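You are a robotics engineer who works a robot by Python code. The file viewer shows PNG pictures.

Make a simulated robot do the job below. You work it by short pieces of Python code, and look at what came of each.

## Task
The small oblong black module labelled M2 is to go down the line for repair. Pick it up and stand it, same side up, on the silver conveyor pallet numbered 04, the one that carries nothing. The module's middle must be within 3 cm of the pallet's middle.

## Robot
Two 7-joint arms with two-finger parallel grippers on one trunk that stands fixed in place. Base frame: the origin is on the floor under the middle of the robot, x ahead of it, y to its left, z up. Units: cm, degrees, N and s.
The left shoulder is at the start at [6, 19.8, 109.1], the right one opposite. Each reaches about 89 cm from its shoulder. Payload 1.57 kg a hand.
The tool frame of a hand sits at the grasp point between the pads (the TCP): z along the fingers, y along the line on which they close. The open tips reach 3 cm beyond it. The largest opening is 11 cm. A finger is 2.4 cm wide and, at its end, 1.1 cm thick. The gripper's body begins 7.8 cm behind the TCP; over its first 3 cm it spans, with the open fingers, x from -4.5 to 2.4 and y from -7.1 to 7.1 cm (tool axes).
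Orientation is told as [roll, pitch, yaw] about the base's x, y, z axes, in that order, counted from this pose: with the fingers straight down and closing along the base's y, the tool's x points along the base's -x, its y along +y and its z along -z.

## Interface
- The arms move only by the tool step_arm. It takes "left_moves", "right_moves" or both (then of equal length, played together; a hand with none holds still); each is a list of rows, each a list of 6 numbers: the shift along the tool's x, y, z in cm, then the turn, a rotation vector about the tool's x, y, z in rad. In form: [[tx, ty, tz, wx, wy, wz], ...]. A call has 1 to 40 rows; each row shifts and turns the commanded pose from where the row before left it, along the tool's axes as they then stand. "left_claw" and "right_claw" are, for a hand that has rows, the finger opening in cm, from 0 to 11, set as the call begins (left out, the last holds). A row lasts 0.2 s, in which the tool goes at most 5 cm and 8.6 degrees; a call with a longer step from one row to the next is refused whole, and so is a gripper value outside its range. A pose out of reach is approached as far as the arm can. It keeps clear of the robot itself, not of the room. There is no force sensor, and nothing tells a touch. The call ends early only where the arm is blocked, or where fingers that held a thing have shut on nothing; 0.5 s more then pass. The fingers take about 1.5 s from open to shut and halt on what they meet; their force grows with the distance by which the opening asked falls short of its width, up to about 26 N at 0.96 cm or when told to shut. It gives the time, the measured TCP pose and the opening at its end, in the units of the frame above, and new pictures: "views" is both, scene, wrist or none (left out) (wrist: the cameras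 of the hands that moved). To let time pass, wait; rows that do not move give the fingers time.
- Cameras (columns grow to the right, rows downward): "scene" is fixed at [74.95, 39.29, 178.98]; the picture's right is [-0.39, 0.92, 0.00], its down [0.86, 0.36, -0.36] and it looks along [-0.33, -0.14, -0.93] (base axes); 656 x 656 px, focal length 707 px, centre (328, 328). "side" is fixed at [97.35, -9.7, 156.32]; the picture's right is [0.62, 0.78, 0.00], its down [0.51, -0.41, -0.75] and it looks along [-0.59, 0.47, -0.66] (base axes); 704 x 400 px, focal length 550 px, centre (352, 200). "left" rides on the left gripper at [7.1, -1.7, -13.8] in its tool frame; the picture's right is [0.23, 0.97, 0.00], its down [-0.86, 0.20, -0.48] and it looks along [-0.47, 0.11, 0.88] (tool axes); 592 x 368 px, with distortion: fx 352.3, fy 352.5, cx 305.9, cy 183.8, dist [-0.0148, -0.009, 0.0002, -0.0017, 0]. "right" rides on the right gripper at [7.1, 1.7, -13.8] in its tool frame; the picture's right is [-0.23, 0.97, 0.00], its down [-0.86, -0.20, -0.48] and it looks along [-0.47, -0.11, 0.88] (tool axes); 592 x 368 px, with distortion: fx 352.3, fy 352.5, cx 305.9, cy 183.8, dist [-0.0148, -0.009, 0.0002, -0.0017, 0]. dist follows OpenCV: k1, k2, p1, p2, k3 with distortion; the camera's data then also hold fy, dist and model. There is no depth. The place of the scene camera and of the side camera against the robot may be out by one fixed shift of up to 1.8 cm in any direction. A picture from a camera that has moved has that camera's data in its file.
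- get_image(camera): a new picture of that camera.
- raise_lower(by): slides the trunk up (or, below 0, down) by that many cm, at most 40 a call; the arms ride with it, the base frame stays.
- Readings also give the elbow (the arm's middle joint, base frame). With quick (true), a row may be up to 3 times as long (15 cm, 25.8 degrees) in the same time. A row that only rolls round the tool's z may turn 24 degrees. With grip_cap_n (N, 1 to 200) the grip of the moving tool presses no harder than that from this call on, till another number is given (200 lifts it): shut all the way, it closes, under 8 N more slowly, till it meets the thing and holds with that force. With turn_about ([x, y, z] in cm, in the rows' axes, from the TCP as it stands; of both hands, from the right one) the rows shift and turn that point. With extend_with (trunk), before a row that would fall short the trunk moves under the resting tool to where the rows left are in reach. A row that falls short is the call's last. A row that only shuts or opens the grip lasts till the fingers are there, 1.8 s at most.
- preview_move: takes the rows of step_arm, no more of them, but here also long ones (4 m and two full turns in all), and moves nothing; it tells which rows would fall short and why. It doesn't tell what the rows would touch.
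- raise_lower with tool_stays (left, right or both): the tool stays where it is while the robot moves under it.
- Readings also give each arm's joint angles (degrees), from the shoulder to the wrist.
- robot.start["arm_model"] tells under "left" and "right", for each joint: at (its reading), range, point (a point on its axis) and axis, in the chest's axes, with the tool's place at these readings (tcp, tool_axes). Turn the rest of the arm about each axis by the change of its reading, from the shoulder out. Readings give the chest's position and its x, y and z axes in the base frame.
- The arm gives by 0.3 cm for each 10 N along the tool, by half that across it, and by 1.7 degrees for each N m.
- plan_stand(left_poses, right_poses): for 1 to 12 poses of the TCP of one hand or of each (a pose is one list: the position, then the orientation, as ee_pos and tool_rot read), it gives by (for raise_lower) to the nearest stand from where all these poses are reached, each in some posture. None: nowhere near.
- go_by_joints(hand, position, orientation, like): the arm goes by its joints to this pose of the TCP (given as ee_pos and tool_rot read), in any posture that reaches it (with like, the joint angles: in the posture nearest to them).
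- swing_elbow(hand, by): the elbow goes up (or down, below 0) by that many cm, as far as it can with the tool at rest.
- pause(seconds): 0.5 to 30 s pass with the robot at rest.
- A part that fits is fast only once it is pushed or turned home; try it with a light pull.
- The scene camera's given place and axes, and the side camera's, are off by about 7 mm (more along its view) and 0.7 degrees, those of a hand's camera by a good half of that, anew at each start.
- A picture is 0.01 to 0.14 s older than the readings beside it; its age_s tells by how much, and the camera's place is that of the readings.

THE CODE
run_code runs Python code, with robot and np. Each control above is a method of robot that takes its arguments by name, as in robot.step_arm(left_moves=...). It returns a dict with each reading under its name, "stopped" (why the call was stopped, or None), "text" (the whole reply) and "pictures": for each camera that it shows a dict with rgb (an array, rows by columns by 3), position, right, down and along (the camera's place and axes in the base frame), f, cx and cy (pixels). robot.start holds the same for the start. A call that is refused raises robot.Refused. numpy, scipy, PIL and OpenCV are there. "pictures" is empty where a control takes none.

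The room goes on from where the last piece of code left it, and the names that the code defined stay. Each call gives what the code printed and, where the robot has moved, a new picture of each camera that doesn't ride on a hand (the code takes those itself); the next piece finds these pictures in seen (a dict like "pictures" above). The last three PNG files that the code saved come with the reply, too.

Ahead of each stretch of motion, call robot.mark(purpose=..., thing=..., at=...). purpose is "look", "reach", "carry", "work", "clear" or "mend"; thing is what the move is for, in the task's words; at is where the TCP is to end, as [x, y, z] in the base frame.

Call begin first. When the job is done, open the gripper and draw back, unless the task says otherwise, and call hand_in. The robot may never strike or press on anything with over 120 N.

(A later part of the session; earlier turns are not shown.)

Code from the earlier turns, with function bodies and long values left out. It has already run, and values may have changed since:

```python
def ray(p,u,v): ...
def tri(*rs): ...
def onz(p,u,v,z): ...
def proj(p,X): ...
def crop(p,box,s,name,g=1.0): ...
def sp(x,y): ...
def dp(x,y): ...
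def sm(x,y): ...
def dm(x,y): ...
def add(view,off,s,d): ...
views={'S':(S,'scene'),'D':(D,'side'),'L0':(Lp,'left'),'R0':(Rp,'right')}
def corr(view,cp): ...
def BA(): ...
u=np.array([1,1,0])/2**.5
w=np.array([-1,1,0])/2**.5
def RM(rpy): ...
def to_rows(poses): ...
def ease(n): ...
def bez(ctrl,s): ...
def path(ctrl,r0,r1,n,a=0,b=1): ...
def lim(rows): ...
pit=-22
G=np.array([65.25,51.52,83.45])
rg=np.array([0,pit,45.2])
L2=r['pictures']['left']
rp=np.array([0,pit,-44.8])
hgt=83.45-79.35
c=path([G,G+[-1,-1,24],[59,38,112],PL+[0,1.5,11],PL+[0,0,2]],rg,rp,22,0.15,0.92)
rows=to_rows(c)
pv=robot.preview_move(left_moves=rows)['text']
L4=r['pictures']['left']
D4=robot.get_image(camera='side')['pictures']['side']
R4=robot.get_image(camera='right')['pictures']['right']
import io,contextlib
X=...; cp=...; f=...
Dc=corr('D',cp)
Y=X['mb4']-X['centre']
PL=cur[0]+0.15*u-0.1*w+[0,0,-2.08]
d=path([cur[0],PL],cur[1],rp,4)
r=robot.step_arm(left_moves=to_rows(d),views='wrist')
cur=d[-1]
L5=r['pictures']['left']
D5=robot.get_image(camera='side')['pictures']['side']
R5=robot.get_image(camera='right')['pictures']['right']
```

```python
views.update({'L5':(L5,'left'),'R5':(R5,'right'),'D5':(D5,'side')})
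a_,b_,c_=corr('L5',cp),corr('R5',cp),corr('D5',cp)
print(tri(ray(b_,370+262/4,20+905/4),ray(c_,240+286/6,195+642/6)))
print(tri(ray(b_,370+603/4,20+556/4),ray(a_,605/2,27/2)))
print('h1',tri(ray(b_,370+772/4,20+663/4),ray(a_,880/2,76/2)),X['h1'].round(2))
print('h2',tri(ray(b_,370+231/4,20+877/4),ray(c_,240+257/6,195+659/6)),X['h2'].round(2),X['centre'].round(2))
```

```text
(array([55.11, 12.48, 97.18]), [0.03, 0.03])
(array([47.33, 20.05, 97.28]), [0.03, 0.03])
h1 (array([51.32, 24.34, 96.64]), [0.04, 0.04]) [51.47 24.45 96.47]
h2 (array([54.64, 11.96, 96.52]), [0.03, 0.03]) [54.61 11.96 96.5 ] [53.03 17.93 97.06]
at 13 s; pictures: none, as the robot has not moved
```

```python
E=PL-14*RM(rp)[:,2]
robot.mark(purpose='clear',thing='black module M2',at=[float(x) for x in E])
r=robot.step_arm(left_moves=[[0]*6],left_claw=8.5)
print(r['stopped'],r['left_finger_gap'],r['left_ee_pos'])
if r['left_finger_gap']>7.5:
    e=path([PL,E],rp,rp,6)
    r=robot.step_arm(left_moves=to_rows(e),views='both');cur=e[-1]
    print(r['text'])
    L6=r['pictures']['left'];S6=r['pictures']['scene'];D6=robot.get_image(camera='side')['pictures']['side'];R6=robot.get_image(camera='right')['pictures']['right']
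    crop(L6,(0,0,592,368),2,'a.png',0.7)
    crop(D6,(240,195,400,355),6,'b.png',0.7)
    crop(S6,(130,255,340,465),5,'c.png',0.7)
```

```text
None 8.5 [53.01, 17.87, 101.19]
t: 15.8
left_ee_pos: [49.4, 21.51, 114.15]
left_tool_rot: [0.0, -22.2, -44.7]
left_finger_gap: 8.5
left_joint angles: [83.0, 18.1, 100.2, 100.7, -27.7, 69.8, -25.2]
left_elbow: [10.69, 38.03, 134.02]
right_ee_pos: [39.07, 3.22, 110.57]
right_tool_rot: [-0.2, 0.2, 0.0]
right_finger_gap: 11.0
right_joint angles: [-48.6, 18.8, -7.0, 97.7, -12.9, 77.7, 46.1]
right_elbow: [15.1, -20.58, 138.44]
left joints allow a turn about the tool's z of: [160.0, -210.0]
trunk travel left (down, up): [-53.9, 5.1]
chest position: [0.05, 0.17, 109.08]
chest axes: [[1.0, 0.0, -0.0012], [0.0, 1.0, -0.0009], [0.0012, 0.0009, 1.0]]
at 16 s; pictures: scene, side, a.png, b.png, c.png
```

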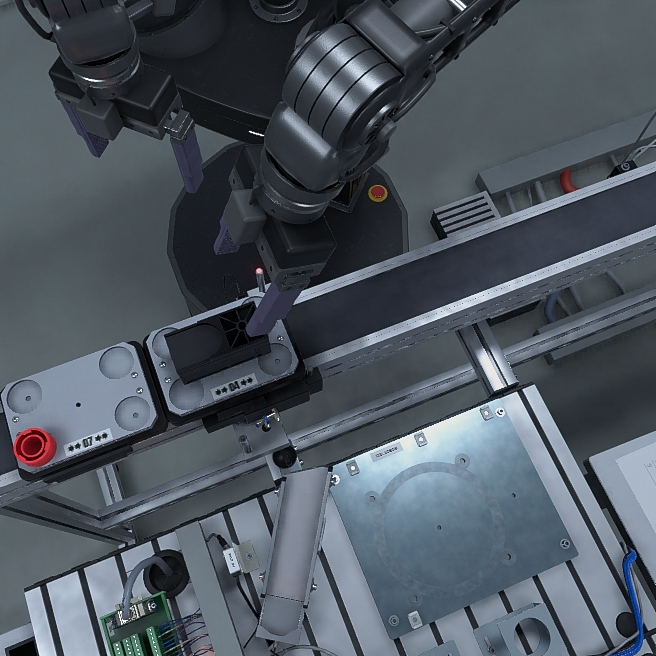

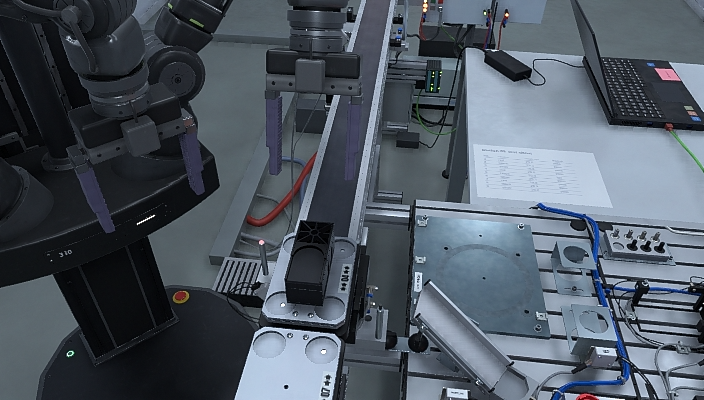

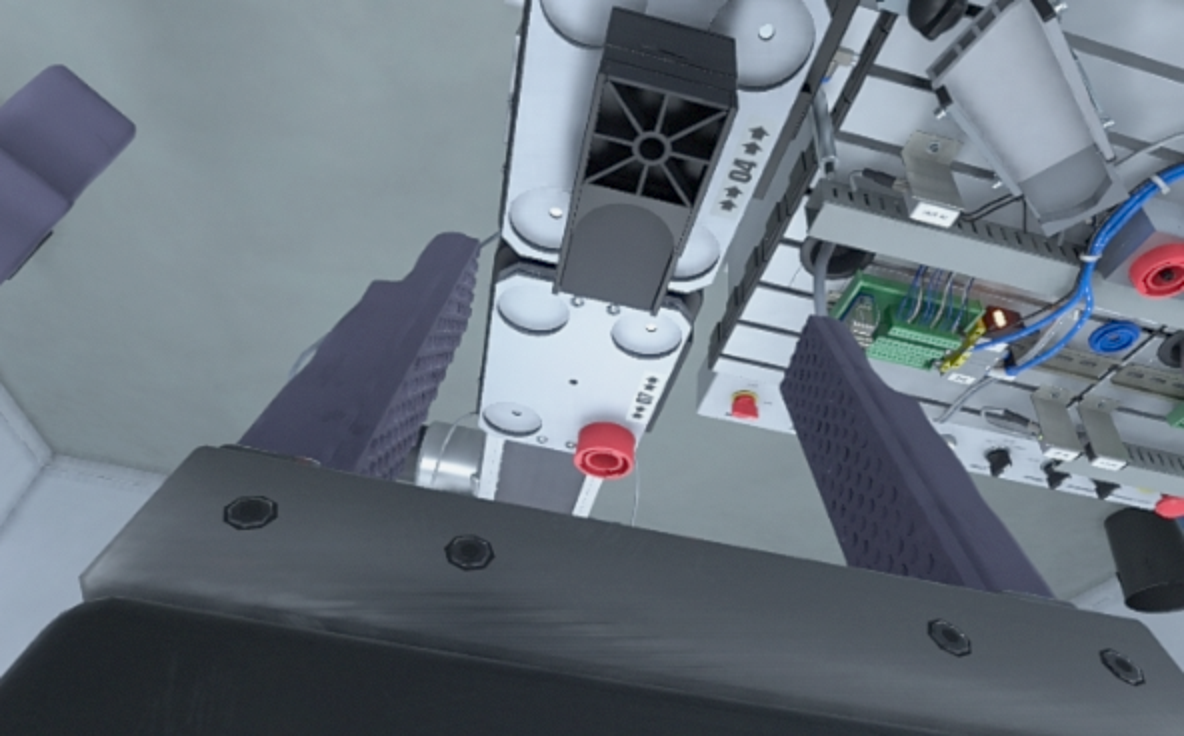

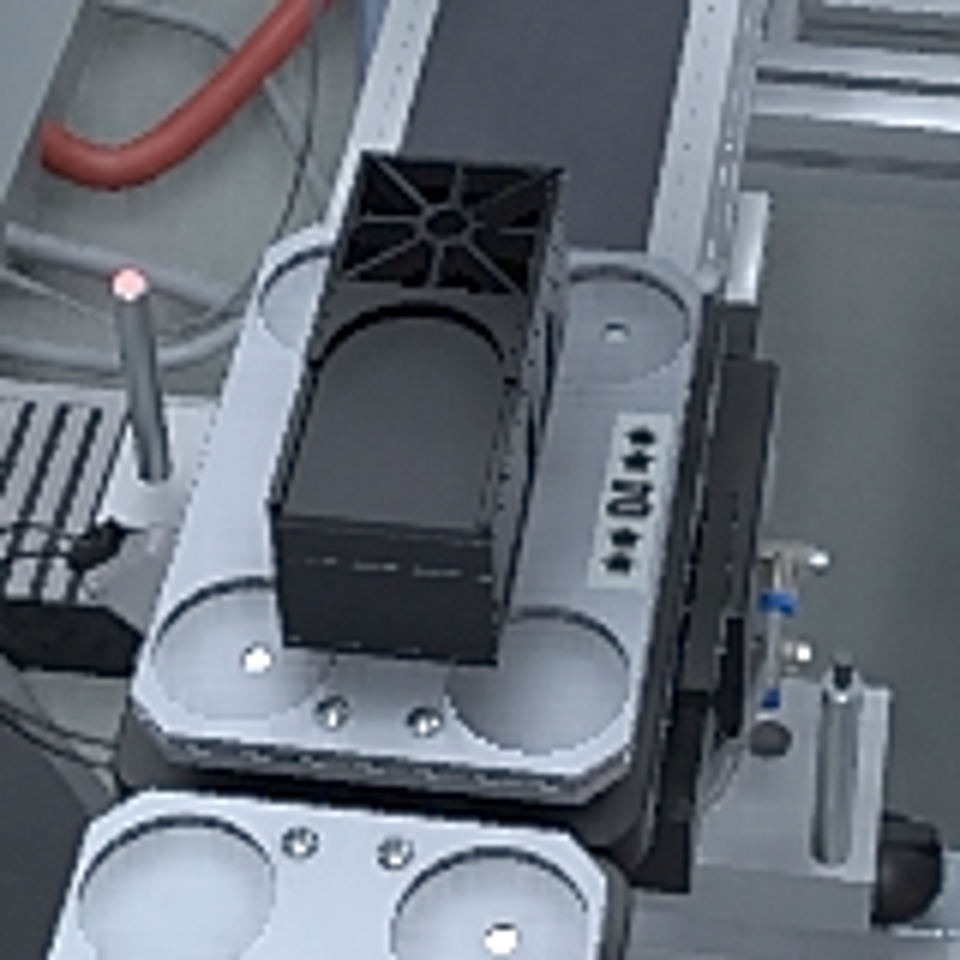

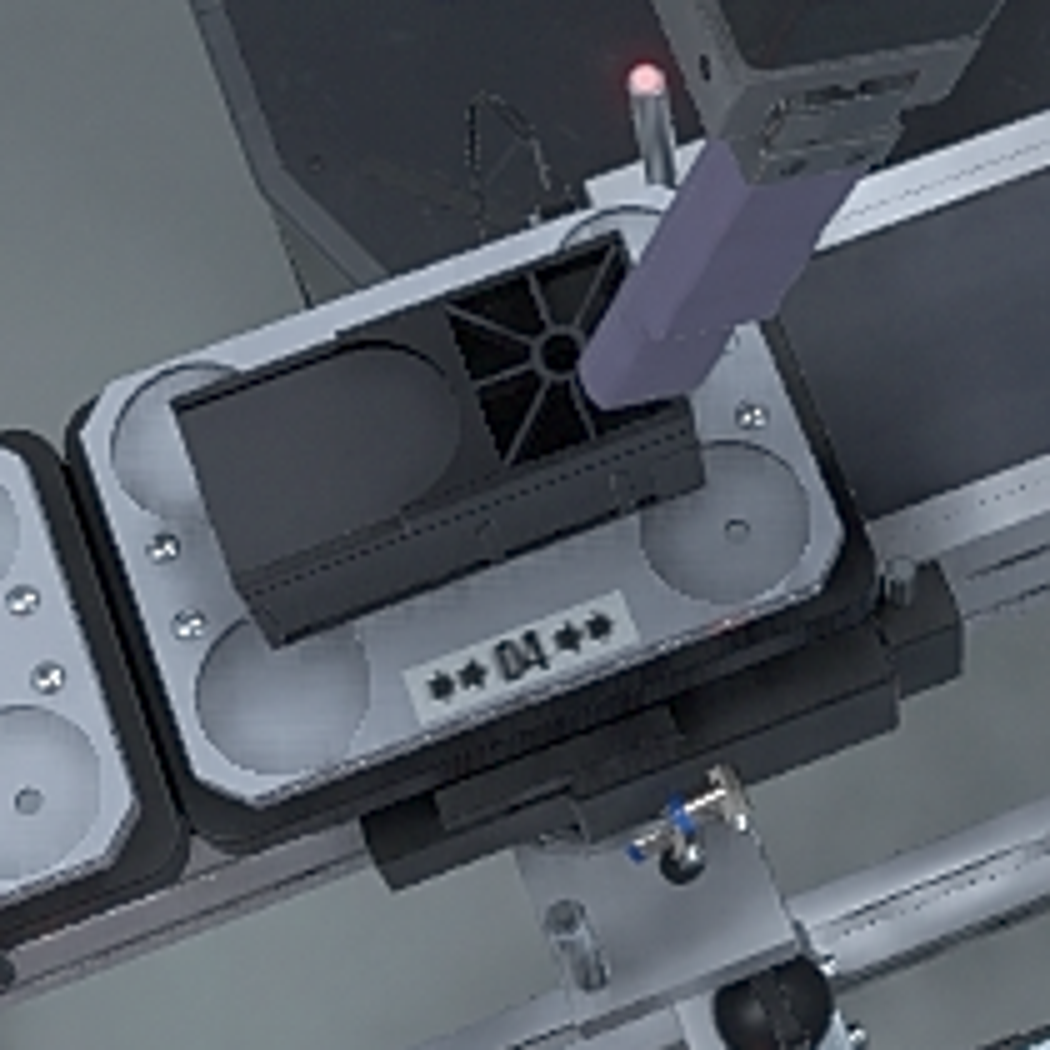

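```python
Sc,Dc=corr('S',cp),corr('D',cp);zp=X['centre'][2]
A=onz(Sc,*sp(706,486),zp);B=onz(Dc,240+285/6,195+645/6,zp);C=onz(Sc,*sp(273,650),zp)
m=(A+B)/2;print(A,B,C,m,np.linalg.norm((m-X['centre'])[:2]).round(2))
s=tri(ray(Sc,*sp(560,353)),ray(Dc,240+447/6,195+222/6));print(s,s[0][2]-zp,X['star'][2]-X['hM'][2])
```

```text
[50.88 23.39 97.06] [55.08 12.43 97.06] [58.53 15.73 97.06] [52.98 17.91 97.06] 0.05
(array([ 50.78,  20.12, 102.34]), [0.02, 0.02]) 5.2783767322940776 5.183962704740722
at 16 s; pictures: none, as the robot has not moved
```

Request:
hand_in()

```text
Handed in.
```

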